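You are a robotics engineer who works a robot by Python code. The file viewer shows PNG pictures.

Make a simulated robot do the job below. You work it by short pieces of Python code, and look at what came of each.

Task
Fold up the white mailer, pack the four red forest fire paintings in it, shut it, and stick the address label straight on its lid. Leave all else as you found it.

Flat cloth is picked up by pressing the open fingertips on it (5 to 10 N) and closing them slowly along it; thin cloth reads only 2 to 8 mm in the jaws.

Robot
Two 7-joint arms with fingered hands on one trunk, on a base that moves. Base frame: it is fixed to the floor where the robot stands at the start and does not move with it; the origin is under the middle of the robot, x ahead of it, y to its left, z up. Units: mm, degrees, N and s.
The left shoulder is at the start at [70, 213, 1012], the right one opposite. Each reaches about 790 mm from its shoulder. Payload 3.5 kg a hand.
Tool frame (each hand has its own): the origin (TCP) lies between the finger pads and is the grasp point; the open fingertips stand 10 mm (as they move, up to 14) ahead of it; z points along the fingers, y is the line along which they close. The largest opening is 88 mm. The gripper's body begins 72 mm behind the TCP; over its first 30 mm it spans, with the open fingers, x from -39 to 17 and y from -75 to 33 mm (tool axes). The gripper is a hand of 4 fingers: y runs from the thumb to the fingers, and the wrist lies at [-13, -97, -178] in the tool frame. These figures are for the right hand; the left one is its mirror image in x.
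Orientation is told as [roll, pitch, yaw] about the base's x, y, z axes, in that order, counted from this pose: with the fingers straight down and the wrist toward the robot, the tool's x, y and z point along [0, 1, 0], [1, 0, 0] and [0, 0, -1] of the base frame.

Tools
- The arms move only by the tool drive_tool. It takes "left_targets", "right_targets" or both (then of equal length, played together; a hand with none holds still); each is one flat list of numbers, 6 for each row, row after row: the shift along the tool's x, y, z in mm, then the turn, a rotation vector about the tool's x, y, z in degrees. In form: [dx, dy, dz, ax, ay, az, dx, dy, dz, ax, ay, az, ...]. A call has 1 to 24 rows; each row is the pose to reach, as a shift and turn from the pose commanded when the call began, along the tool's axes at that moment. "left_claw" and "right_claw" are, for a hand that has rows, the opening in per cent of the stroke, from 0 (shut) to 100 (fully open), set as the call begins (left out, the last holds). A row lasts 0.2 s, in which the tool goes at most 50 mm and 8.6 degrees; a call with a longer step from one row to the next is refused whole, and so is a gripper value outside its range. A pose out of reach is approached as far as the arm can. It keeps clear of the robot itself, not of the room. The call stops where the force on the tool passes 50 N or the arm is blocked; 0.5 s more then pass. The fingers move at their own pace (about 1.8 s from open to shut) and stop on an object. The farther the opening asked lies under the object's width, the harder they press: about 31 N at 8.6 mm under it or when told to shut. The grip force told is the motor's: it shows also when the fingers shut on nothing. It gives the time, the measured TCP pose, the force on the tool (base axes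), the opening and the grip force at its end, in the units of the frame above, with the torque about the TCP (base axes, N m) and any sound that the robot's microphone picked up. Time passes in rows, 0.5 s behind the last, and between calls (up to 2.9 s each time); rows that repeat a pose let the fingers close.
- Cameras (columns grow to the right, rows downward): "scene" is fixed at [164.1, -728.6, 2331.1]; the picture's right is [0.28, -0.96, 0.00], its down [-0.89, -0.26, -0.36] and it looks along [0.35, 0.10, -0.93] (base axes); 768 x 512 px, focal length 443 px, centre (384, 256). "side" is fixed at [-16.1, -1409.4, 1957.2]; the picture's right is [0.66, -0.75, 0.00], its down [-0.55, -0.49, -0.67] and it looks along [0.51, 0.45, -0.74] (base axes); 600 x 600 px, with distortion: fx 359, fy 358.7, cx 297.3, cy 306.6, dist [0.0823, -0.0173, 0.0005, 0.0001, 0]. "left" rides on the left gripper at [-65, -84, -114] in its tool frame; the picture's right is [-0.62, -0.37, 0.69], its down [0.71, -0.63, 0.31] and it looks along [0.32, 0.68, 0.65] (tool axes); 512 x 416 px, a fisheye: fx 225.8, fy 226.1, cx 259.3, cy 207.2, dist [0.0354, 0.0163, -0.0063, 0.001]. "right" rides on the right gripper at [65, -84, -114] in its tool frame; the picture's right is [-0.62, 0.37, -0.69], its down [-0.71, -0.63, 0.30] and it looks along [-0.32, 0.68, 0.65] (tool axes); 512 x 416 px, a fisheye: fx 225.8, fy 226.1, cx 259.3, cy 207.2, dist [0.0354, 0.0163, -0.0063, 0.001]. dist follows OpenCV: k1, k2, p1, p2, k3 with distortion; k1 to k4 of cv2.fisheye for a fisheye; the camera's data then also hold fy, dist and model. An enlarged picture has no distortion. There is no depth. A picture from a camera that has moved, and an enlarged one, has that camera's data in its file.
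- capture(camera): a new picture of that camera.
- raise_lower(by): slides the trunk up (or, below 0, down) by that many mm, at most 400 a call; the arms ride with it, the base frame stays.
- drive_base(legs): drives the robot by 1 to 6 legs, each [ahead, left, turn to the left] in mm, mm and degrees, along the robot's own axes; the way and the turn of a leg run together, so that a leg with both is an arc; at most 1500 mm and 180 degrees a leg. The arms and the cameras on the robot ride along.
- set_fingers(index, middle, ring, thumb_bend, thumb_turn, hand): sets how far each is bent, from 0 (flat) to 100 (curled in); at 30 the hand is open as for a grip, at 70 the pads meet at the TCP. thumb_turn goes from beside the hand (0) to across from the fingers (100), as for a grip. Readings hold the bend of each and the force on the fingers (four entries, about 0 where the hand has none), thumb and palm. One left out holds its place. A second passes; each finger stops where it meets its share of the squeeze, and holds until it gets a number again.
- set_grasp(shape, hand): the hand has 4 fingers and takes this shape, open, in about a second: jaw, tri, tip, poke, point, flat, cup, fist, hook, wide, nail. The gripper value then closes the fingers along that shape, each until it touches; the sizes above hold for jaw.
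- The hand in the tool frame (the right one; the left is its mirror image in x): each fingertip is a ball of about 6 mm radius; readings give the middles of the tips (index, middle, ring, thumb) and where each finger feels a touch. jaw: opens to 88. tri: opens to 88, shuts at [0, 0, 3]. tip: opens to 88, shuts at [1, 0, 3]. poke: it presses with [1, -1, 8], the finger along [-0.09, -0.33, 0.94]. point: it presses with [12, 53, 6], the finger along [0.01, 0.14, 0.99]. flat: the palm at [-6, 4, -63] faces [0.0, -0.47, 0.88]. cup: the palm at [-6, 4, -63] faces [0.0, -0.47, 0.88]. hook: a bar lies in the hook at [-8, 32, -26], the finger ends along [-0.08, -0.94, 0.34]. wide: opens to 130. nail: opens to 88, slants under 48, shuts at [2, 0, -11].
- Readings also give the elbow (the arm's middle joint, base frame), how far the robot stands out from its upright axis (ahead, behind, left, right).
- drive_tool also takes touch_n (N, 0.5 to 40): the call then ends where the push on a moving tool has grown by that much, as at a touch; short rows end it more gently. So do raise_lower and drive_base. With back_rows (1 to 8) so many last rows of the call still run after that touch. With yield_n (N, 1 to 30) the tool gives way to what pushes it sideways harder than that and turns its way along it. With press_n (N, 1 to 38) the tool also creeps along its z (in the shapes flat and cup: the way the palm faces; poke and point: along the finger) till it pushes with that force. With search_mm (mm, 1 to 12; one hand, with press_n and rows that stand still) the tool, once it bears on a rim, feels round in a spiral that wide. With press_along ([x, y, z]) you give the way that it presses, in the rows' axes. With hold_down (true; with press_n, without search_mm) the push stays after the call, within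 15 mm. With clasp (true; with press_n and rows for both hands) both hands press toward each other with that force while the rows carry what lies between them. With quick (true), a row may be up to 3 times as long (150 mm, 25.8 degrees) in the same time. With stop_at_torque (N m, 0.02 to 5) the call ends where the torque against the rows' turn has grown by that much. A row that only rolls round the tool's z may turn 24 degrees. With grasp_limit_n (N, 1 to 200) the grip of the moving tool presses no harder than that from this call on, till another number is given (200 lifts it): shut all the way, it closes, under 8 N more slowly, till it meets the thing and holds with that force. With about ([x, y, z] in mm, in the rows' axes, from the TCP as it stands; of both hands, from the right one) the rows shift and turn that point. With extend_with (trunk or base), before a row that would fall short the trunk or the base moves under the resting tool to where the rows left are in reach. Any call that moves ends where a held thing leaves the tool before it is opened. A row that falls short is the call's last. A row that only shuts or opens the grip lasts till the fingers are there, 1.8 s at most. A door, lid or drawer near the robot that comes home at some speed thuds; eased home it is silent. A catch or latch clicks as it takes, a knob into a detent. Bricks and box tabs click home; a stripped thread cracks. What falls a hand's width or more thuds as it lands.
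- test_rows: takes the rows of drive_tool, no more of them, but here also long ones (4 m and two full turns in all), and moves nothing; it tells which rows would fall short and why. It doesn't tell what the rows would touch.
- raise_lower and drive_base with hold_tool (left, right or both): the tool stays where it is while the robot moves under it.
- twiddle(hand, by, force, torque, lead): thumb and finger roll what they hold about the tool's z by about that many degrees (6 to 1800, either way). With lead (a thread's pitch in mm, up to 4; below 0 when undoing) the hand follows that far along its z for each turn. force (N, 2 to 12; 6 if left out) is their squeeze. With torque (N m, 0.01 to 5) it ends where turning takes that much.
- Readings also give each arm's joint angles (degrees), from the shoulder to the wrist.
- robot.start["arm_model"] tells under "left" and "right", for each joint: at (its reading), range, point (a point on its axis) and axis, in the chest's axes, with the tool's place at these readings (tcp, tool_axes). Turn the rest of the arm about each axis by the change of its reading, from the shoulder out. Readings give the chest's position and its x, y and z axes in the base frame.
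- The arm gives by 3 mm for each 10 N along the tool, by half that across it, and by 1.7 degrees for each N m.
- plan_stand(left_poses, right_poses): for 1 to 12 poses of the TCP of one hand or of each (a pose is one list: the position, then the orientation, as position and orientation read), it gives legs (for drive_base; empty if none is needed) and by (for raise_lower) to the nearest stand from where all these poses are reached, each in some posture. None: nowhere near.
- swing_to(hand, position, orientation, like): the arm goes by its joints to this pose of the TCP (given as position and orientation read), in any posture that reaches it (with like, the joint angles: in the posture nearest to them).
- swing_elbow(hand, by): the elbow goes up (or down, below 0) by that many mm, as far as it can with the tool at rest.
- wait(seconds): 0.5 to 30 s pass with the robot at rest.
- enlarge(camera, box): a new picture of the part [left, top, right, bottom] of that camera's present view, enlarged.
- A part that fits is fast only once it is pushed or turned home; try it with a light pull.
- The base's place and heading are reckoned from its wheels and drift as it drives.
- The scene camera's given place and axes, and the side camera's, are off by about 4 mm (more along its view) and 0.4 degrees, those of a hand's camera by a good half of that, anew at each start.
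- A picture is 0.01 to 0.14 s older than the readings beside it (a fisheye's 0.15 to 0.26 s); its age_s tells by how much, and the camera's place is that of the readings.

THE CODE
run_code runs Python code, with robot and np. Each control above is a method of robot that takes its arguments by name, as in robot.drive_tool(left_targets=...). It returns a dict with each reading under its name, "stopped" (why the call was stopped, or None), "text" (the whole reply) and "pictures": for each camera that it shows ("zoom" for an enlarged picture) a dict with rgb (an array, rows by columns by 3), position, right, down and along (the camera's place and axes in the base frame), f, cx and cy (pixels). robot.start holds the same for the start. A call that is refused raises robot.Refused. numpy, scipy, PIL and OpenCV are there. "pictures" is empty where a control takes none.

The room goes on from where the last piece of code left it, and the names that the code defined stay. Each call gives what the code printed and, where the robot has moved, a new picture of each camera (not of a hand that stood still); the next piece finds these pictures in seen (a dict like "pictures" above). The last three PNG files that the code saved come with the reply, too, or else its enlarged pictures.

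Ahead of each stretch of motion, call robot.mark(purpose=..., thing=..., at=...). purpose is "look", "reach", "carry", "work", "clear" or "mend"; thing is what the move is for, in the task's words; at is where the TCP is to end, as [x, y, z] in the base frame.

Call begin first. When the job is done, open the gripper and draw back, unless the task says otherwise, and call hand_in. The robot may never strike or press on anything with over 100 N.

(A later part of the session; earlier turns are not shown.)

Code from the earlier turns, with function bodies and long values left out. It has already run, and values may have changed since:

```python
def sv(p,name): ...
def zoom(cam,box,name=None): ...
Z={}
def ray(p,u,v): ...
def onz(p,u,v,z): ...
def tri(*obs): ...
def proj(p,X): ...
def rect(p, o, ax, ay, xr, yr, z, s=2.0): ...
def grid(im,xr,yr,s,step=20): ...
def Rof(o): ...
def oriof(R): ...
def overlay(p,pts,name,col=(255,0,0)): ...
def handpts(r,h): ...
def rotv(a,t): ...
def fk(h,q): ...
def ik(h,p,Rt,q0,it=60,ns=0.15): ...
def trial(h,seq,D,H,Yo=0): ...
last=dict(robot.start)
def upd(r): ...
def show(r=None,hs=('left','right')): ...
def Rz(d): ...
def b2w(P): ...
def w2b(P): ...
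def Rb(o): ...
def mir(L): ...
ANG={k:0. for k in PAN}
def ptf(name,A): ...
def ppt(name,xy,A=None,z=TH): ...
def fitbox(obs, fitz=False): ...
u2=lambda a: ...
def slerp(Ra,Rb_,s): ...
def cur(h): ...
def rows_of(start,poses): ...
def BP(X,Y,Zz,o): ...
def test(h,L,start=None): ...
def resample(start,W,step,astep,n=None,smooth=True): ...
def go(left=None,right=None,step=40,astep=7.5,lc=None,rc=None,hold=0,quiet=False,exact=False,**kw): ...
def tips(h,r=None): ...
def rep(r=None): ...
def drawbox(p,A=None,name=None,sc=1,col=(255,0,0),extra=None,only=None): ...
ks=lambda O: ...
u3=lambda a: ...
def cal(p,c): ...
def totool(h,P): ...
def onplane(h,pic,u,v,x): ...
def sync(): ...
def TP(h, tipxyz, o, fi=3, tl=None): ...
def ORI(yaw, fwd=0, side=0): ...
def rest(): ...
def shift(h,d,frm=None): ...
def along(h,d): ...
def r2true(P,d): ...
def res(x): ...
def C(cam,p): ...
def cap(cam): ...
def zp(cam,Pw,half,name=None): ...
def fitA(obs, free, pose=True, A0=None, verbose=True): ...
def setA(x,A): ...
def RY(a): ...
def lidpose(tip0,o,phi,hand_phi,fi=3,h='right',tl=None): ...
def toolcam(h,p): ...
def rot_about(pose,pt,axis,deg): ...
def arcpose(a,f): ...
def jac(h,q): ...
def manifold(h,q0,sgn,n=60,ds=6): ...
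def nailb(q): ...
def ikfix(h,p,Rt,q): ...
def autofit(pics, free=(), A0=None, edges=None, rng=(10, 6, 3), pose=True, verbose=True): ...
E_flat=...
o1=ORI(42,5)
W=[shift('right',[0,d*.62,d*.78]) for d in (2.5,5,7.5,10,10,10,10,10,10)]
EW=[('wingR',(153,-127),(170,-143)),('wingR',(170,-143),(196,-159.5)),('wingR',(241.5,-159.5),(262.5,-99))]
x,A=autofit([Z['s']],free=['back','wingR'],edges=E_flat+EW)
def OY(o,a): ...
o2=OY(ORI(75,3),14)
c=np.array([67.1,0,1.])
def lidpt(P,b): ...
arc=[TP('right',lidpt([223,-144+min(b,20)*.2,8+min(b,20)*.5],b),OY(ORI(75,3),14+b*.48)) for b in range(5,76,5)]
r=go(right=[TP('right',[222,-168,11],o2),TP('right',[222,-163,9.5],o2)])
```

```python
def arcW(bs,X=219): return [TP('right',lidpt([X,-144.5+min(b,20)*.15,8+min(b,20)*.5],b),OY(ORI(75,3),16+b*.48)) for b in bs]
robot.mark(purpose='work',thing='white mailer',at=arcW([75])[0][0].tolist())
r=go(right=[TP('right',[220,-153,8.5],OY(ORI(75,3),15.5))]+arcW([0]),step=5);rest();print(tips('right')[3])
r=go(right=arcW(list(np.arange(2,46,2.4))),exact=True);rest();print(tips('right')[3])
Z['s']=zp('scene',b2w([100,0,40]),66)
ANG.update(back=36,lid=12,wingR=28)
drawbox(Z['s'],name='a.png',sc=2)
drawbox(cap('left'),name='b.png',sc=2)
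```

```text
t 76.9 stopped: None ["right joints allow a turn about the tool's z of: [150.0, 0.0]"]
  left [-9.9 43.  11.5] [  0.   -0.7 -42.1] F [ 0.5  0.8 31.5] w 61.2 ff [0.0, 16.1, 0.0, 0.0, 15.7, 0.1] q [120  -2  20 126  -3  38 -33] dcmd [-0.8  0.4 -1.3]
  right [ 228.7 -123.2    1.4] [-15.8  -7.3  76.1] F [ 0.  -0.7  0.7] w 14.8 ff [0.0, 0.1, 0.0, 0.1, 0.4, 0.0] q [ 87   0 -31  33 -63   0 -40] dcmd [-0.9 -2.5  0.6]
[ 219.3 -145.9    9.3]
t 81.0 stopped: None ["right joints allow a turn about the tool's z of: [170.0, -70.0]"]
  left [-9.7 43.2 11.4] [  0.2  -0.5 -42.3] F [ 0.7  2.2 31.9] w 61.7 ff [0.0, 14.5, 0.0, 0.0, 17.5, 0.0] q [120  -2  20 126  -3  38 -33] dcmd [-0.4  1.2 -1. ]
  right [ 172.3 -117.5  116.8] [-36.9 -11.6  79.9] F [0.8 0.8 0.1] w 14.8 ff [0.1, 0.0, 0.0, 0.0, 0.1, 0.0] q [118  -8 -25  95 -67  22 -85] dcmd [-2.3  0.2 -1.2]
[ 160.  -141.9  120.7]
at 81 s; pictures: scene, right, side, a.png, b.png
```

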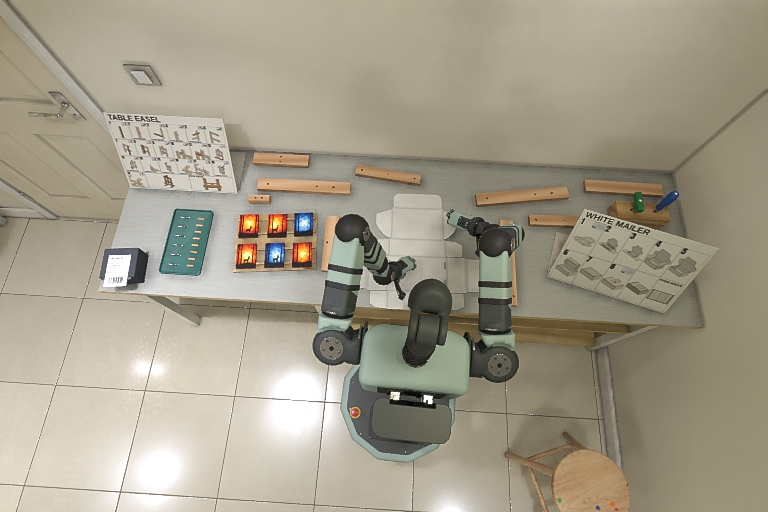

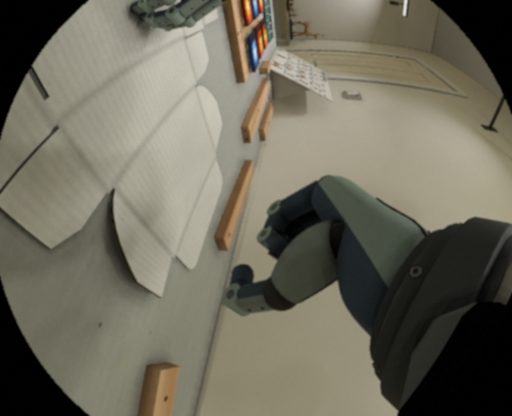

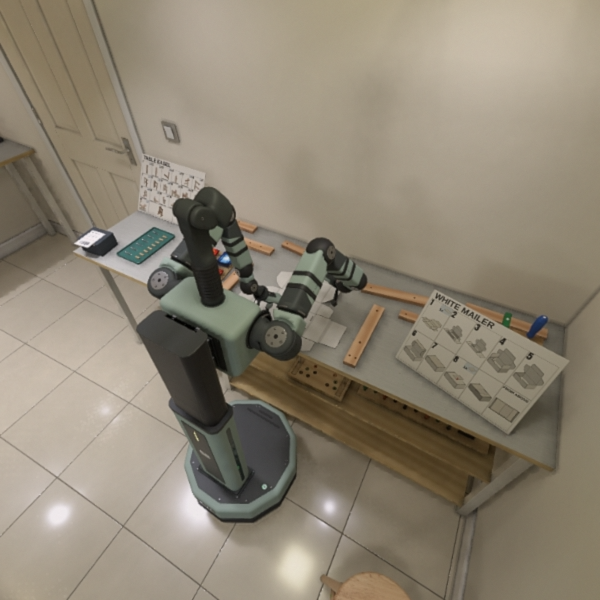

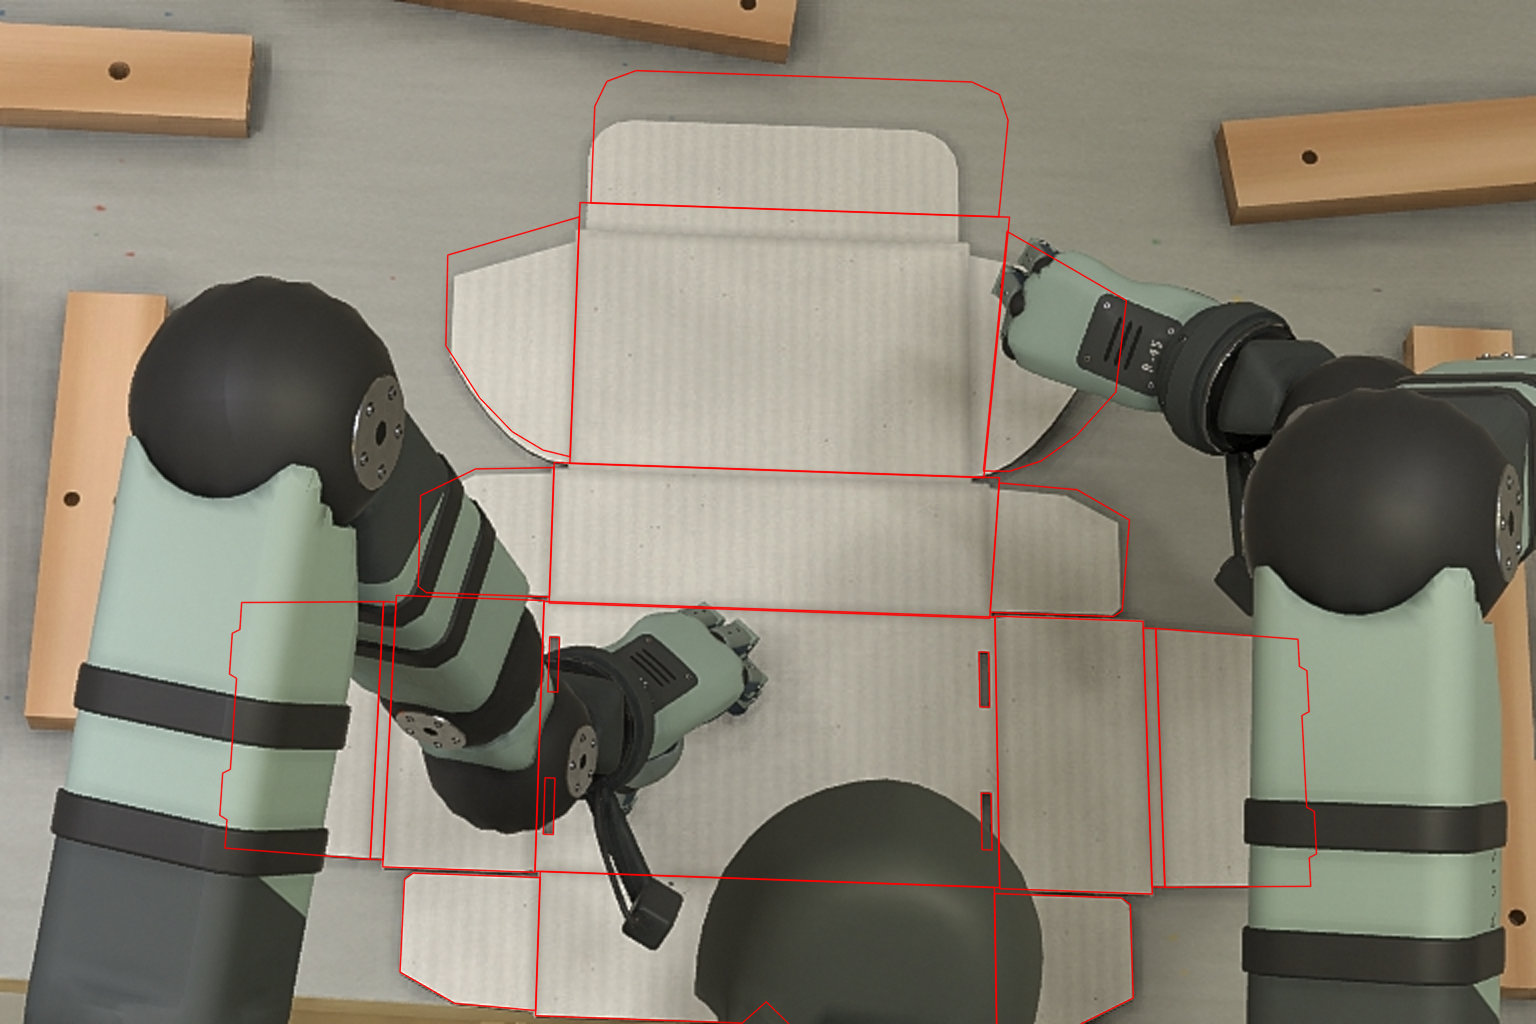

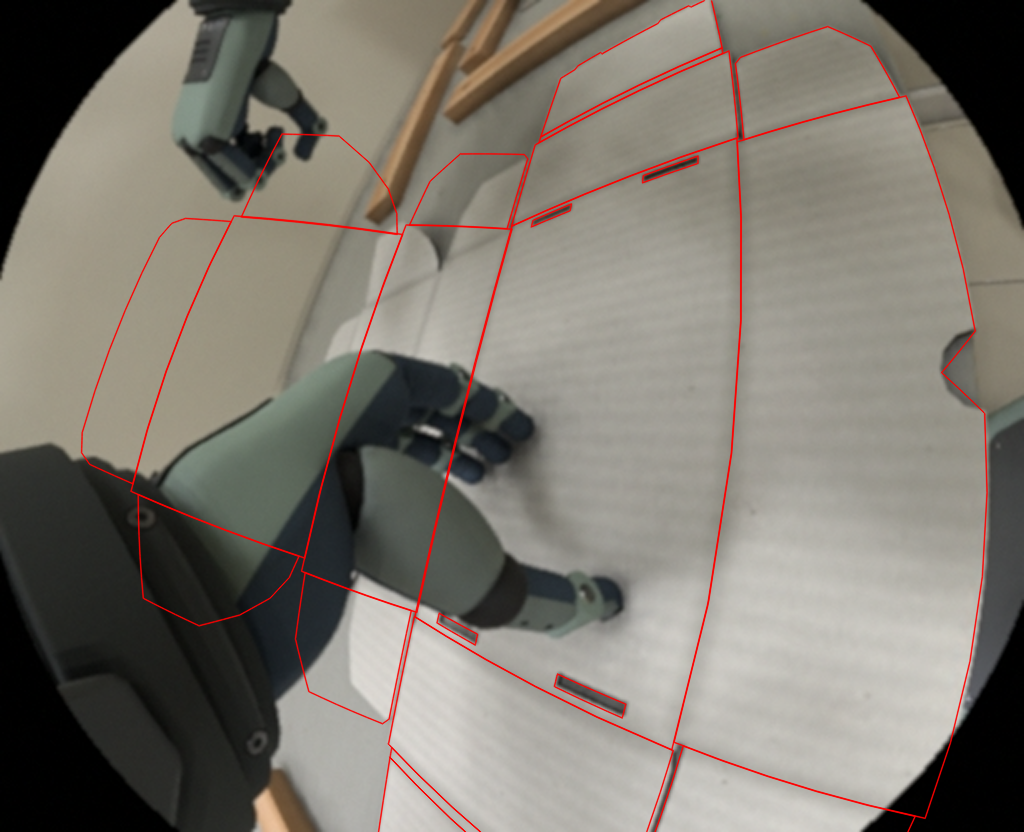

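```python
ANG.update(back=0,lid=0,wingR=20)
Z['r']=zp('right',b2w([200,-130,15]),70)
x,A=autofit([Z['s']],free=['back','lid','wingR'],edges=E_flat[:4]+E_flat[5:]+EW[:2]+[('lid',(269.5,-99),(269.5,-94))]);setA(x,A)
drawbox(Z['r'],name='a.png',sc=2)
Z['b']=zp('left',b2w([200,-130,15]),30);drawbox(Z['b'],name='b.png',sc=1.5)
```

```text
pose [ 712.5 -724.5   13.6] {'back': 0.9, 'lid': -0.9, 'wingR': 17.9} inliers 0.99
at 81 s; pictures: a.png, b.png
```

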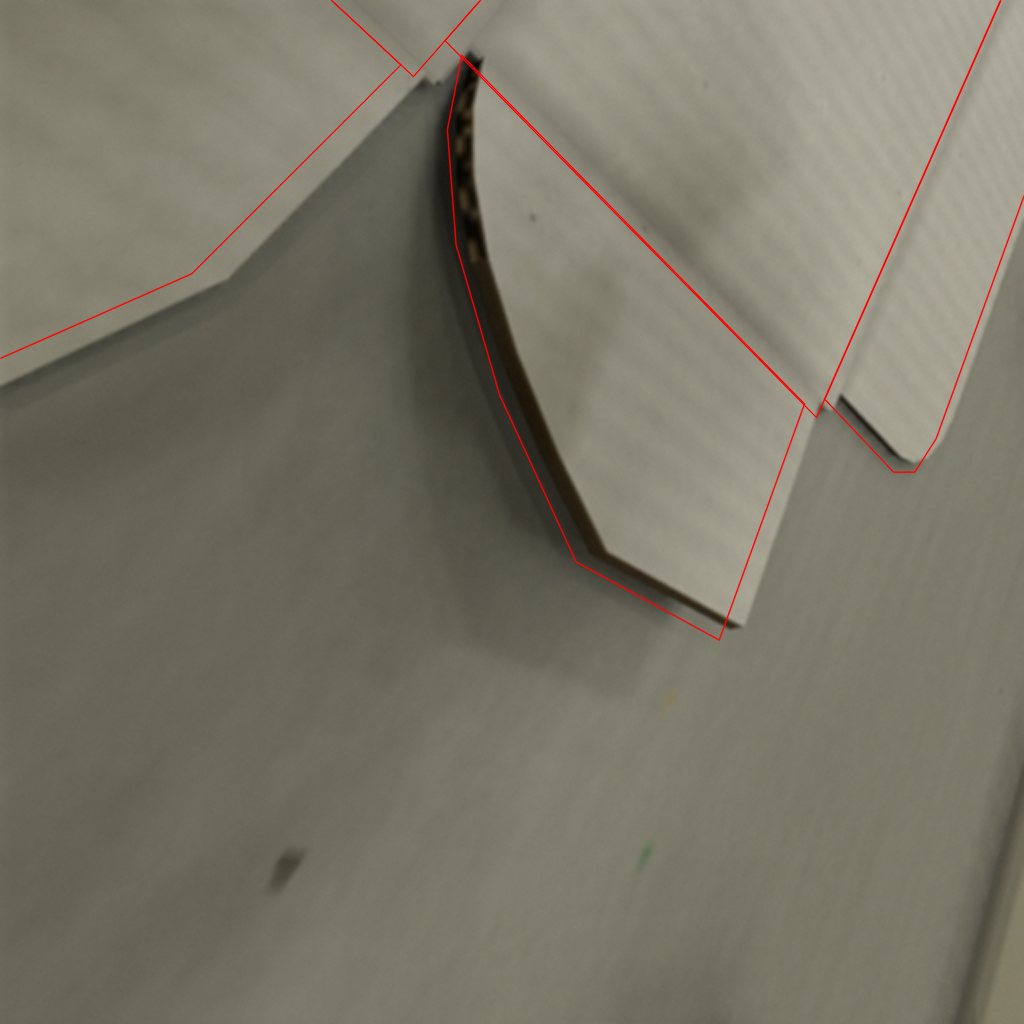

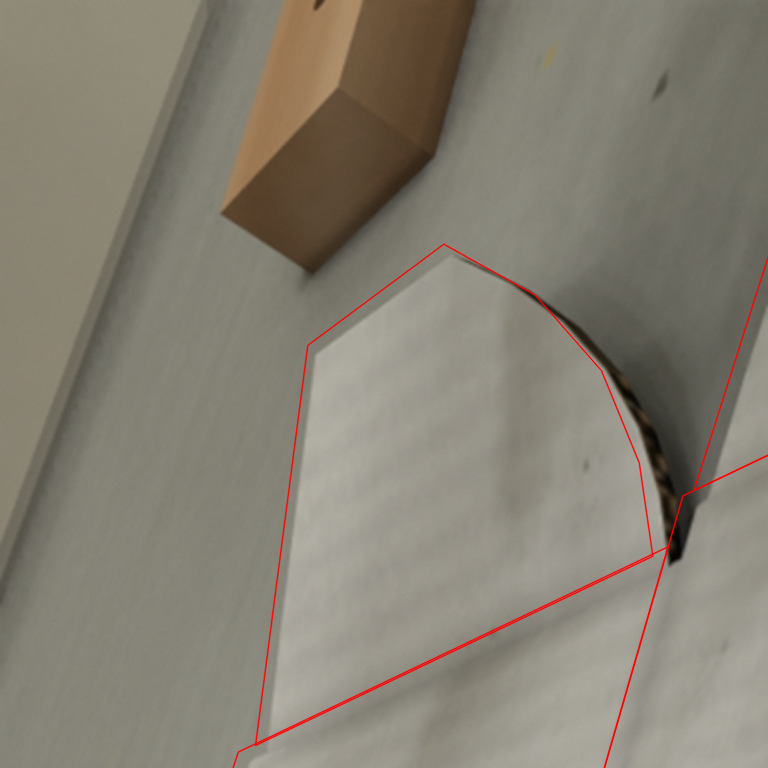

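```python
robot.mark(purpose='mend',thing='white mailer',at=b2w([232,-138,30]).tolist())
r=upd(robot.set_grasp(shape='hook',hand='right'));print(last['right_fingertips'],last['right_bend'])
r=go(left=[shift('left',[0,0,28])],step=14,lc=0);rest()
r=upd(robot.drive_base(legs=[[-50,0,0]]));rest();rep(r);print(r['robot x, y, heading'],w2b(r['chest position']))
Z['a']=zp('right',handpts(last,'right')[0],80,'a.png')
Z['b']=zp('left',handpts(last,'right')[0],45,'b.png')
```

```text
[[7.4, 28.9, -12.4], [-9.2, 33.1, -7.2], [-22.8, 27.5, -12.5], [41.8, 40.8, -34.7]] [57.0, 50.0, 56.0, 74.0, 14.0]
t 83.7 stopped: None ["left joints allow a turn about the tool's z of: [140.0, -30.0]"]
  left [-12.6  43.6  27.8] [ -0.2   0.1 -42.5] F [-0.1  0.8 -0.2] w 40.3 ff [0.0, 0.0, 0.0, 0.1, 0.0, 0.1] q [124  -2  21 128  -2  36 -32] dcmd [ -3.2   0.5 -12.4]
  right [ 173.3 -118.4  115.8] [-36.7 -11.6  79.8] F [ 0.7 -0.3 -0.6] w 39.8 ff [0.1, 0.1, 0.1, 0.1, 0.1, 0.0] q [118  -8 -25  95 -68  22 -85] dcmd [ 0.6 -0.4 -2.1]
t 85.5 stopped: None []
  left [-62.7  48.1  27.2] [ -0.    0.2 -42.7] F [0.8 0.3 0.2] w 0.0 ff [0.1, 0.0, 0.1, 0.0, 0.0, 0.1] q [123  -2  21 128  -2  36 -32] dcmd [0. 0. 0.]
  right [ 123.4 -113.9  116.9] [-36.6 -11.5  79.9] F [-0.5  0.4  0. ] w 39.8 ff [0.0, 0.0, 0.0, 0.1, 0.0, 0.0] q [118  -8 -25  95 -68  22 -85] dcmd [0. 0. 0.]
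[261.8, -799.1, 10.2] [-453.9   31.7  348.4]
at 85 s; pictures: scene, right, left, side, a.png, b.png
```

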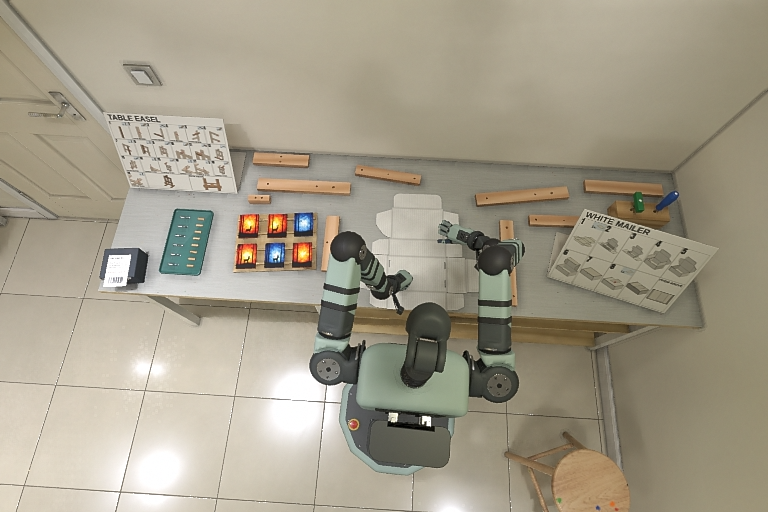

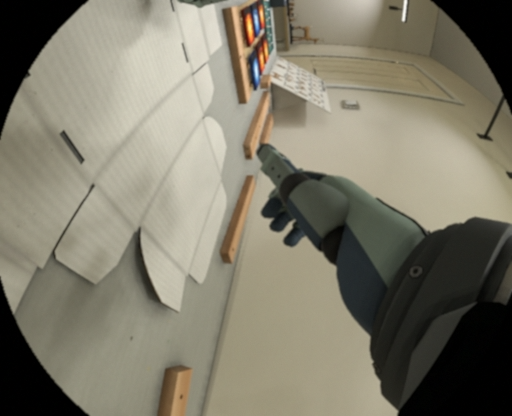

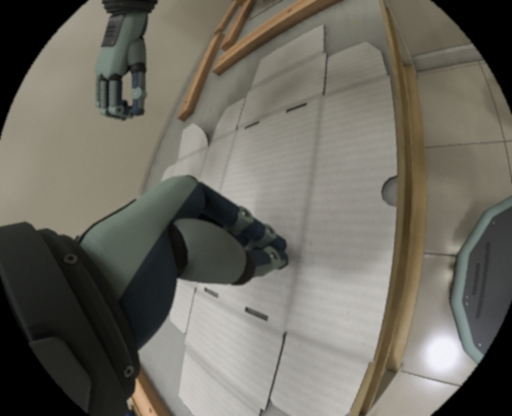

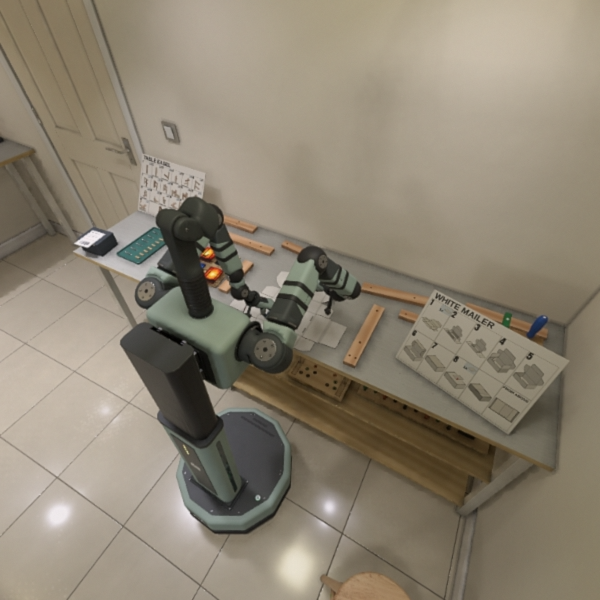

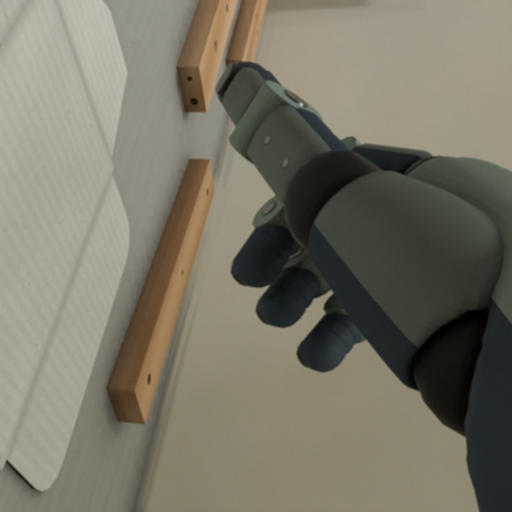

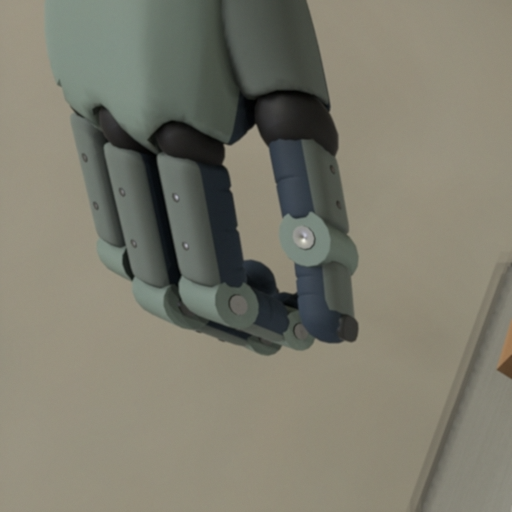

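```python
r=upd(robot.set_fingers(thumb_turn=100,thumb_bend=92,hand='right'));print(last['right_fingertips'],last['right_bend']);rest()
def hookW(b):
    s=np.clip(b/25,0,1);s2=np.clip((b-30)/50,0,1);s3=np.clip((b-60)/62,0,1)
    return TP('right',lidpt([236-3*s-6*s2,-130+4*s+10*s2,9+4*s-8*s2],b),ORI(0+15*s3,8*s-36*s3,-17*(1-s)),fi=0)
oh=ORI(0,0,-17);print(Rof(oh)@np.array(last['right_fingertips']).T)
pre=[TP('right',[215,-130,90],ORI(25,10,-10),fi=0),TP('right',[259,-130,40],oh,fi=0),TP('right',[259,-130,12],oh,fi=0)]
test('right',pre+[hookW(b) for b in range(0,126,10)])
oL=ORI(-40,15)
test('left',[BP(-42,25,28,oL),BP(-42,25,8,oL)])
```

```text
[[7.4, 27.8, -13.7], [-9.8, 31.2, -7.3], [-24.1, 27.3, -13.1], [39.0, 26.9, -30.0]] [60.0, 53.0, 57.0, 97.0, 19.0]
[[ 27.8  31.2  27.3  26.9]
 [ 11.1  -7.2 -19.2  46.1]
 [ 10.9   9.8  19.6  17.3]]
right every row is in reach
left every row is in reach
at 88 s; pictures: scene, right, side
```

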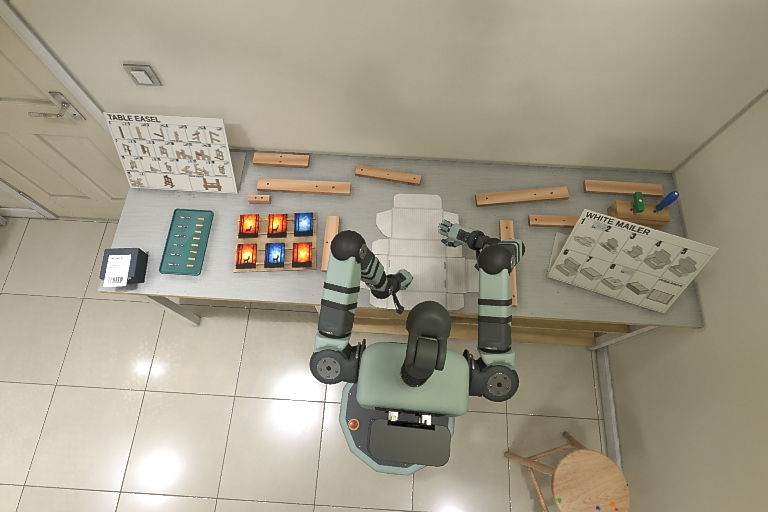

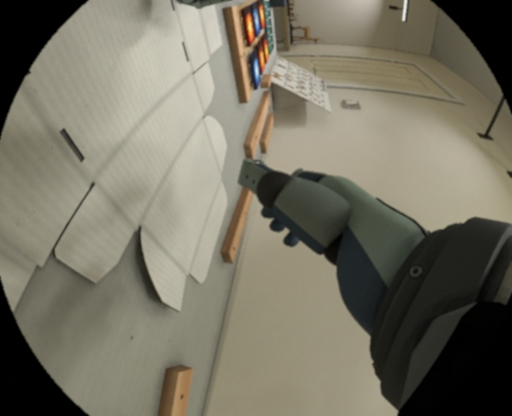

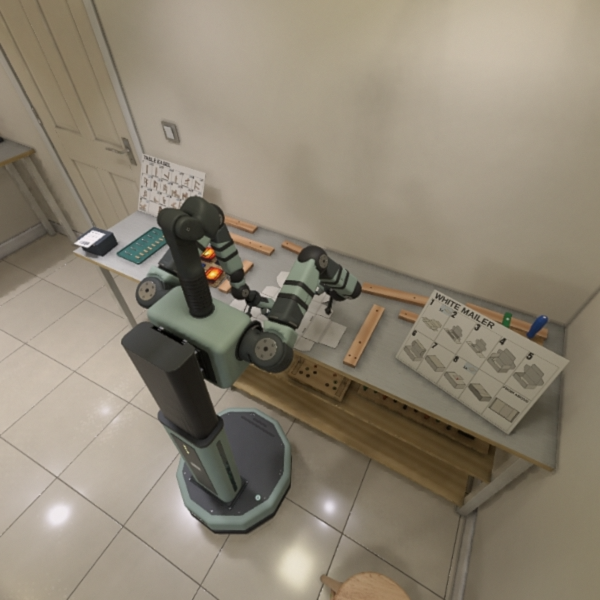

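```python
robot.mark(purpose='reach',thing='white mailer',at=pre[1][0].tolist())
r=go(left=[BP(-42,25,22,oL)],right=pre[:2]);rest();print(last['right_fingertips'],last['right_bend']);print(tips('right'),tips('left'))
Z['s']=zp('scene',b2w([100,0,0]),62);ANG.update(back=0,lid=0);drawbox(Z['s'],name='a.png',sc=2,extra=np.vstack([handpts(last,'right')[:4],handpts(last,'left')[:4]]))
Z['b']=zp('left',handpts(last,'right')[0],40);drawbox(Z['b'],name='b.png',sc=1.5,extra=handpts(last,'right')[:4])
```

```text
t 90.7 stopped: None ["left joints allow a turn about the tool's z of: [120.0, 0.0]", "right joints allow a turn about the tool's z of: [30.0, -50.0]"]
  left [-42.6  25.6  22.6] [ -0.1 -15.  -39.6] F [ 0.9 -0.   0.2] w 0.0 ff [0.1, 0.0, 0.1, 0.0, 0.0, 0.0] q [112   2  17 127 -22  55 -52] dcmd [-0.6  0.6  0.6]
  right [ 229.1 -142.6   28.1] [-16.8  -0.1   0.2] F [ 0.1  0.1 -0.8] w 19.8 ff [0.0, 0.1, 0.0, 0.0, 0.0, 0.1] q [100 -17  -5  52  15 -14   1] dcmd [-2.1 -1.5 -0.9]
[[7.4, 27.8, -13.7], [-9.8, 31.2, -7.3], [-24.1, 27.3, -13.1], [39.0, 26.2, -29.7]] [60.0, 53.0, 57.0, 98.0, 18.0]
[[ 256.8 -129.2   38.2]
 [ 260.3 -147.5   36.9]
 [ 256.5 -159.6   46.6]
 [ 255.1  -94.4   44.5]] [[-45.6  21.5  20.3]
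 [-35.9  31.4  18.5]
 [-25.4  41.1  22.2]
 [-39.3  25.3  22. ]]
at 93 s; pictures: scene, right, left, side, a.png, b.png
```

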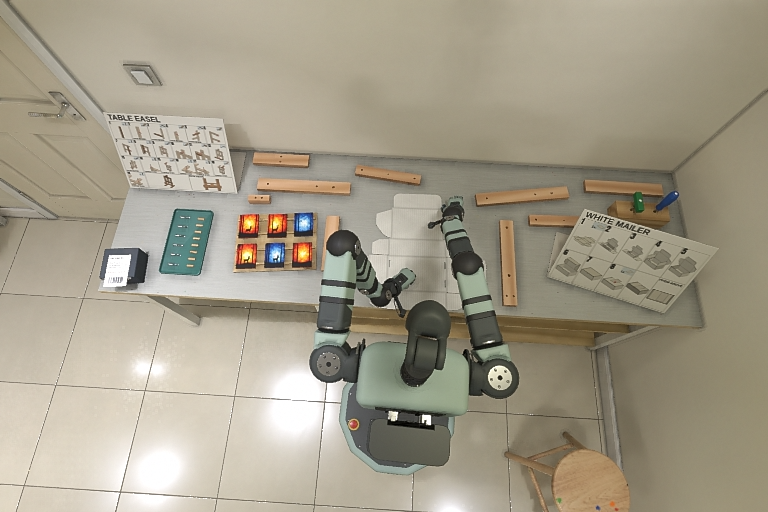

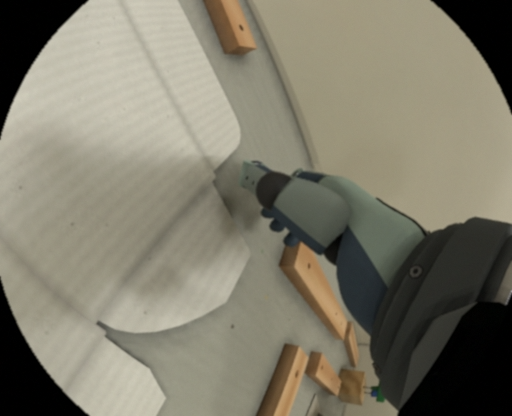

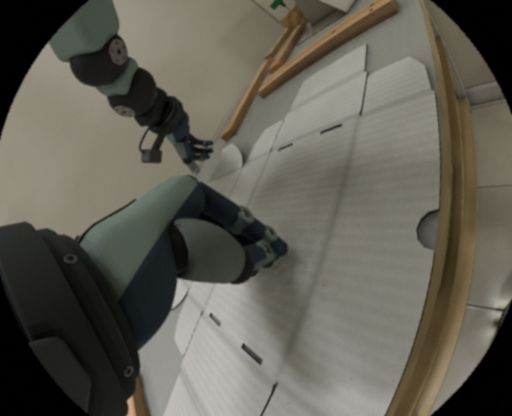

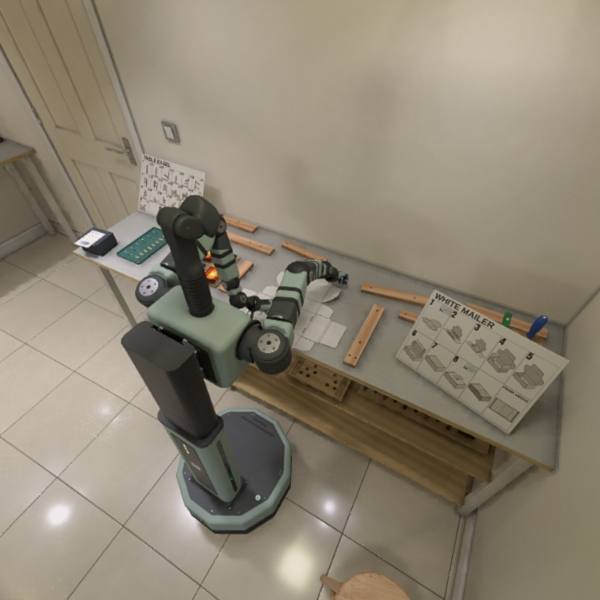

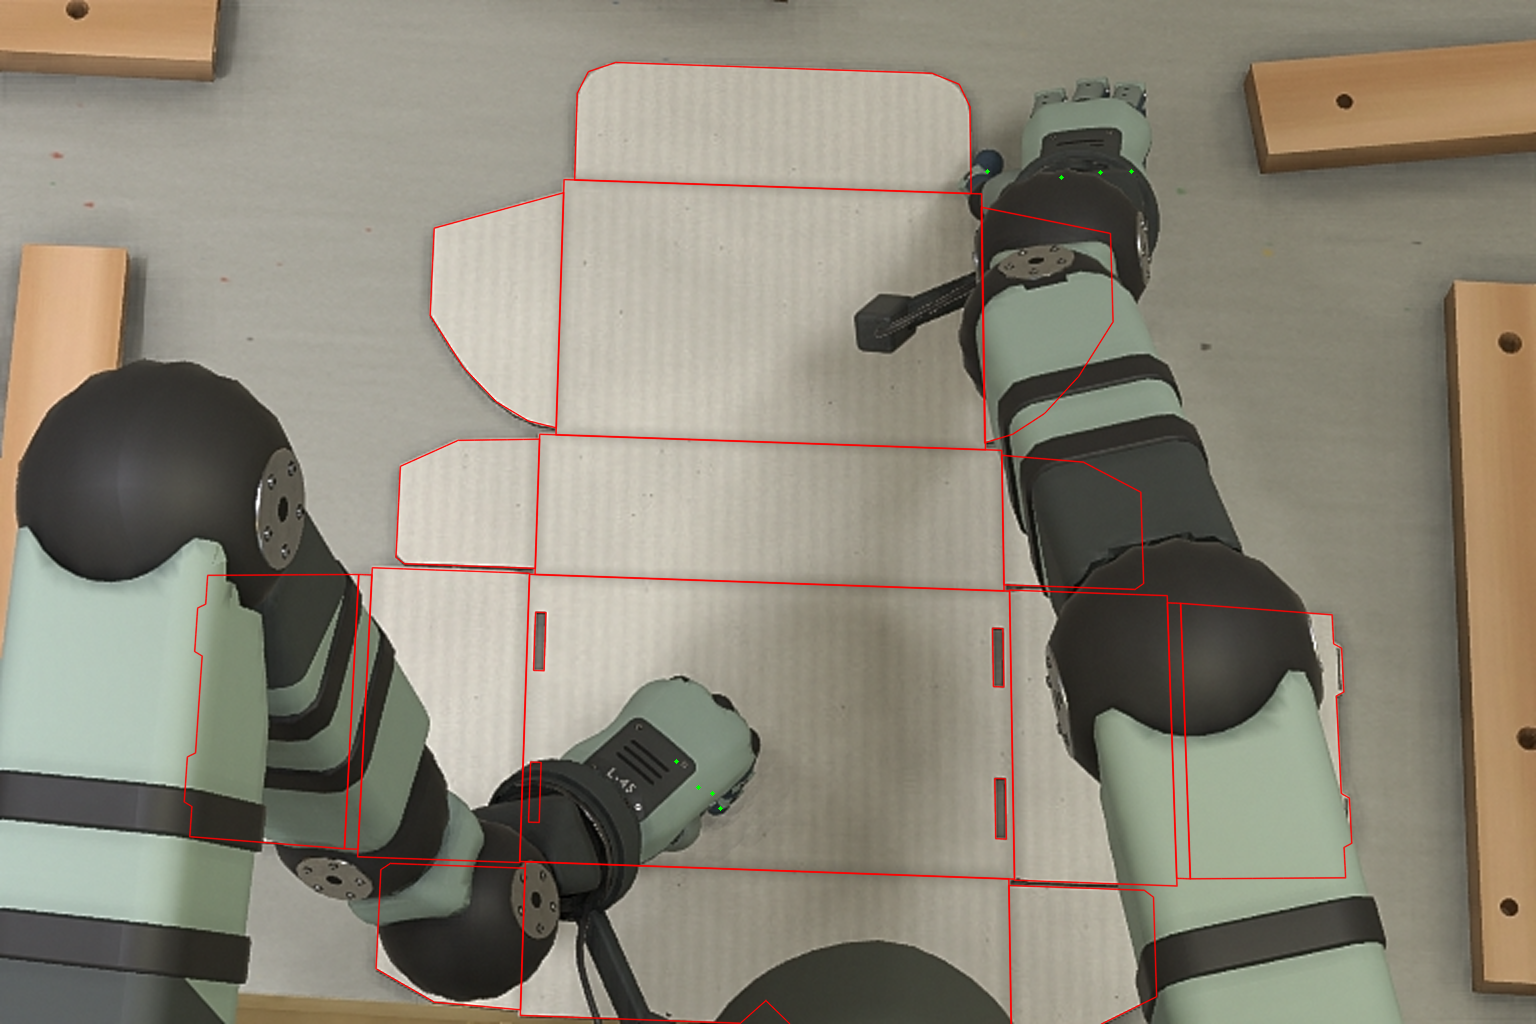

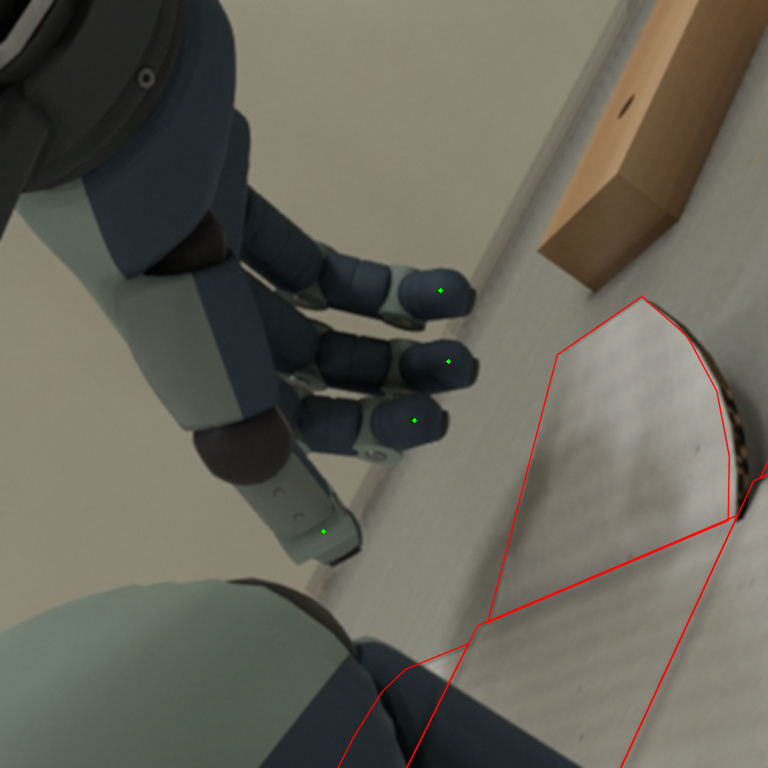

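```python
def hold(h,N,dz=0,rows=6):
    W=[shift(h,[0,0,dz*min(1,(k+1)/2)]) for k in range(rows)]
    r=go(**{h:W},exact=True,press_n=N,hold_down=True,press_along=along(h,[0,0,-1]));rest();return r
robot.mark(purpose='work',thing='white mailer',at=hookW(122)[0].tolist())
r=hold('left',20,-8);print(tips('left'))
def hookW(b):
    s=np.clip(b/25,0,1);s2=np.clip((b-30)/50,0,1);s3=np.clip((b-60)/62,0,1);s4=np.clip((b-25)/70,0,1)
    return TP('right',lidpt([235-2*s-5*s2,-129+3*s+4*s2,9.5+4*s-6*s2],b),ORI(42*s4,8*s-30*s3,-17*(1-s)),fi=0)
test('right',[TP('right',[259,-129,10],oh,fi=0)]+[hookW(b) for b in range(0,130,10)])
r=go(right=[TP('right',[259,-129,10.5],oh,fi=0)],step=10);rest();print(tips('right'))
Z['b']=zp('left',handpts(last,'right')[0],30);drawbox(Z['b'],name='b.png',sc=1.5,extra=handpts(last,'right')[:4])
Z['a']=zp('right',handpts(last,'right')[0],60);drawbox(Z['a'],name='a.png',sc=1.5,extra=handpts(last,'right')[:4])
```

```text
t 94.4 stopped: None ["left joints allow a turn about the tool's z of: [110.0, -10.0]"]
  left [-41.7  24.   12. ] [ -0.3 -15.6 -39.5] F [ 0.9  0.9 18.2] w 0.0 ff [0.0, 25.3, 0.1, 0.0, 0.0, 0.0] q [109   1  16 124 -26  56 -54] dcmd [0. 0. 0.]
  right [ 228.7 -142.3   28.5] [-16.8  -0.2   0.3] F [ 0.3  0.9 -0.7] w 20.3 ff [0.0, 0.0, 0.1, 0.0, 0.0, 0.0] q [100 -17  -5  51  15 -14   1] dcmd [-0.4 -2.   1.4]
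[[-44.5  21.3   9. ]
 [-34.7  32.4   9. ]
 [-24.3  40.9  10.9]
 [-38.2  25.1  10.7]]
right every row is in reach
t 96.2 stopped: None ["right joints allow a turn about the tool's z of: [20.0, -40.0]"]
  left [-41.5  23.9  11.9] [ -0.5 -15.6 -39.5] F [-1.4  1.3 20.5] w 0.0 ff [0.1, 25.7, 0.0, 0.0, 0.1, 0.0] q [109   1  16 124 -26  56 -54] dcmd [-0.2 -1.4  1.4]
  right [ 230.9 -140.5   -0.9] [-17.3   0.   -0.1] F [-0.8  0.1  0.1] w 20.7 ff [0.0, 0.0, 0.0, 0.0, 0.0, 0.0] q [ 93 -17  -7  43  16 -16   1] dcmd [-0.3 -0.4 -0.4]
[[ 260.  -128.7   10.3]
 [ 263.4 -147.     9.3]
 [ 259.4 -158.9   19.1]
 [ 258.7  -93.9   15.8]]
at 96 s; pictures: scene, right, left, side, b.png, a.png
```

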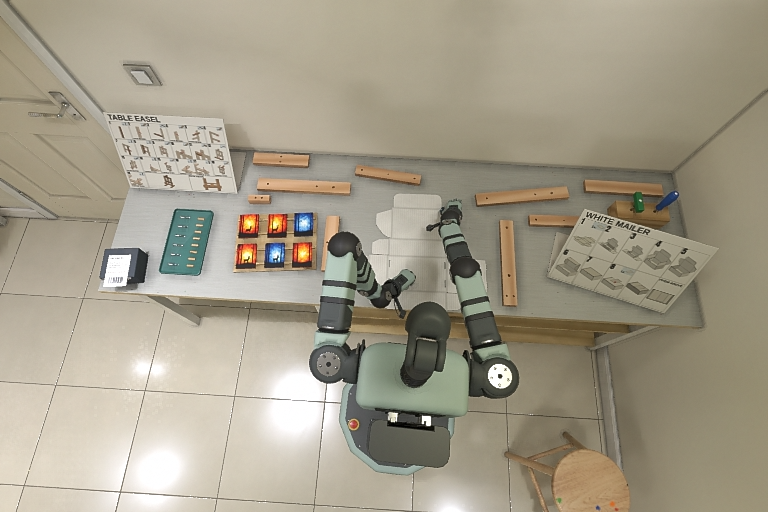

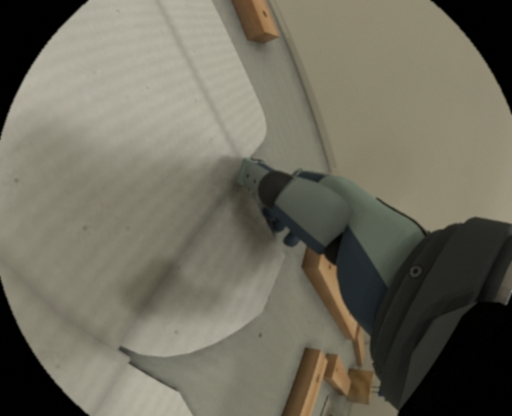

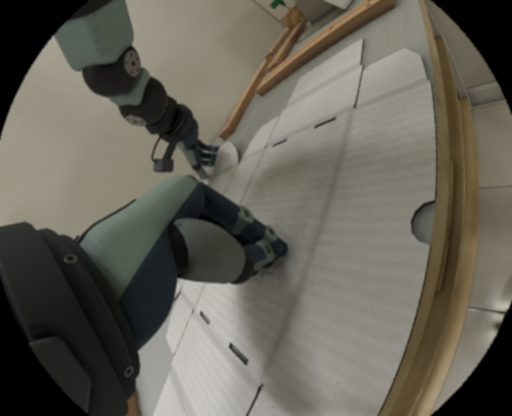

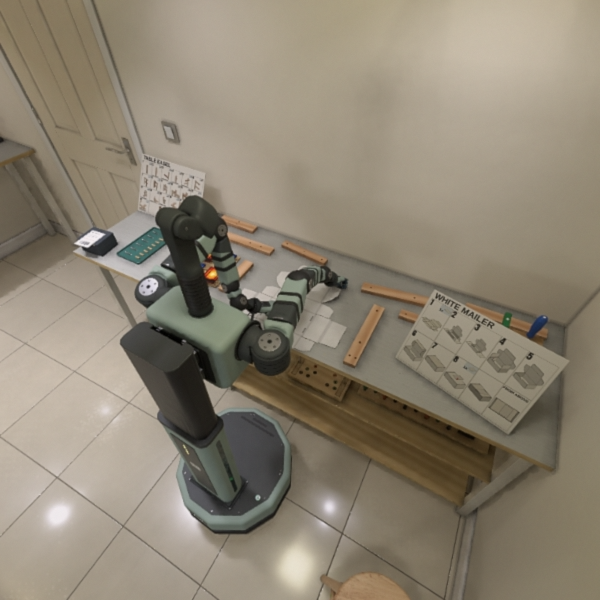

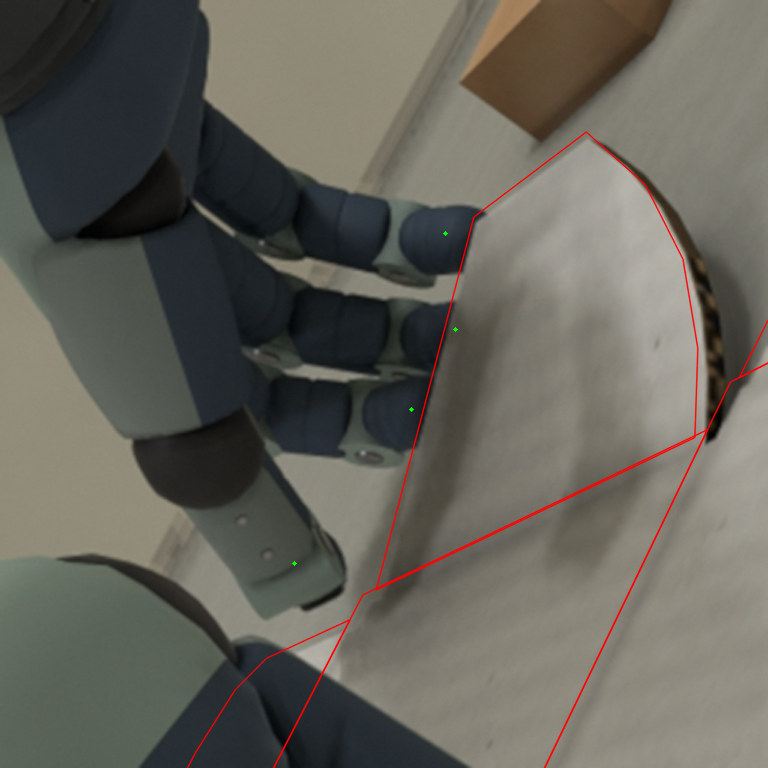

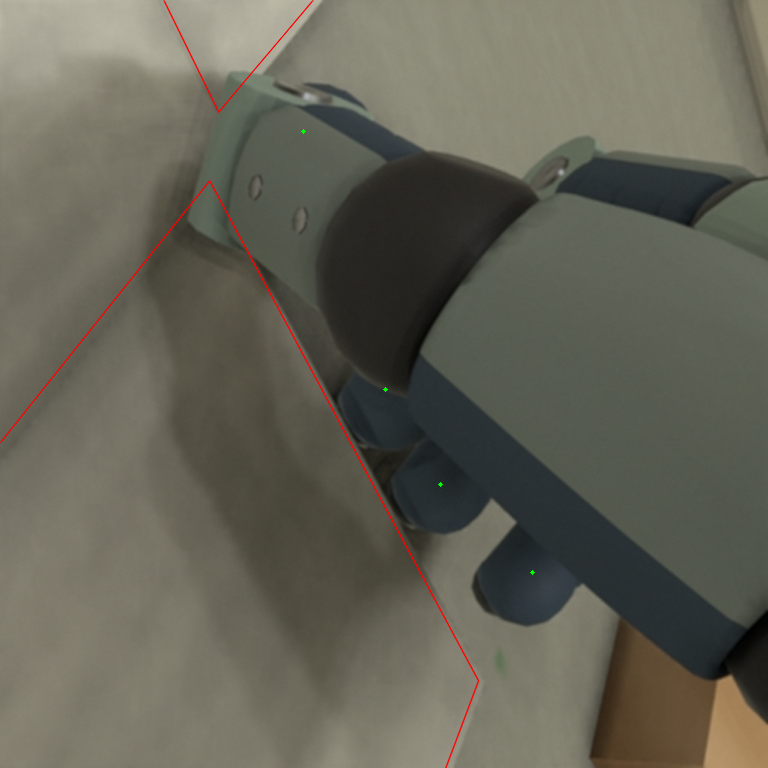

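```python
r=go(right=[TP('right',[256,-141,8.6],oh,fi=0),TP('right',[232,-141,8.6],oh,fi=0)],step=5);rest();print(tips('right')[0])
def hookW(b):
    s=np.clip(b/25,0,1);s0=np.clip(b/14,0,1);s2=np.clip((b-30)/50,0,1);s3=np.clip((b-60)/62,0,1);s4=np.clip((b-25)/70,0,1)
    return TP('right',lidpt([232+1.5*s0-5*s2,-141+16*s0+3*s2,9+3*s-5*s2],b),ORI(42*s4,8*s-30*s3,-17*(1-s)),fi=0)
Z['b']=zp('left',handpts(last,'right')[0],30);drawbox(Z['b'],name='b.png',sc=1.5,extra=handpts(last,'right')[:4])
r=go(right=[hookW(b) for b in np.arange(1.5,36,2.4)],exact=True);rest();print(tips('right')[0])
Z['a']=zp('right',handpts(last,'right')[0],80,'a.png')
```

```text
t 98.3 stopped: None ["right joints allow a turn about the tool's z of: [30.0, -60.0]"]
  left [-41.5  23.8  11.9] [ -0.5 -15.6 -39.5] F [-1.3  1.9 20.2] w 0.0 ff [0.0, 25.6, 0.0, 0.0, 0.0, 0.0] q [110   1  16 125 -26  55 -54] dcmd [-0.4 -1.3  1.5]
  right [ 204.2 -153.1   -2.3] [-16.8  -0.5  -0.4] F [ 1.2 -0.3 -0.9] w 24.4 ff [1.4, 0.0, 0.0, 0.0, 0.0, 0.0] q [100 -15  -1  59  18  -5   0] dcmd [ 0.  -1.   0.1]
[ 232.9 -142.6    9.7]
t 101.8 stopped: None ["right joints allow a turn about the tool's z of: [80.0, -90.0]"]
  left [-41.5  23.8  11.9] [ -0.2 -15.6 -39.4] F [-1.   3.5 19.5] w 0.0 ff [0.0, 25.1, 0.0, 0.0, 0.0, 0.0] q [110   1  16 125 -26  56 -54] dcmd [-0.5 -1.3  1.5]
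  right [ 171.2 -136.5   87. ] [-0.1 -7.7  6. ] F [ 1.4 -0.6 -0.5] w 21.3 ff [2.2, 0.1, 0.0, 0.0, 0.1, 0.0] q [122  -5   4  89  -2  12  -3] dcmd [-0.1 -2.4 -0.2]
[ 196.5 -123.8  105.6]
at 102 s; pictures: scene, right, side, b.png, a.png
```

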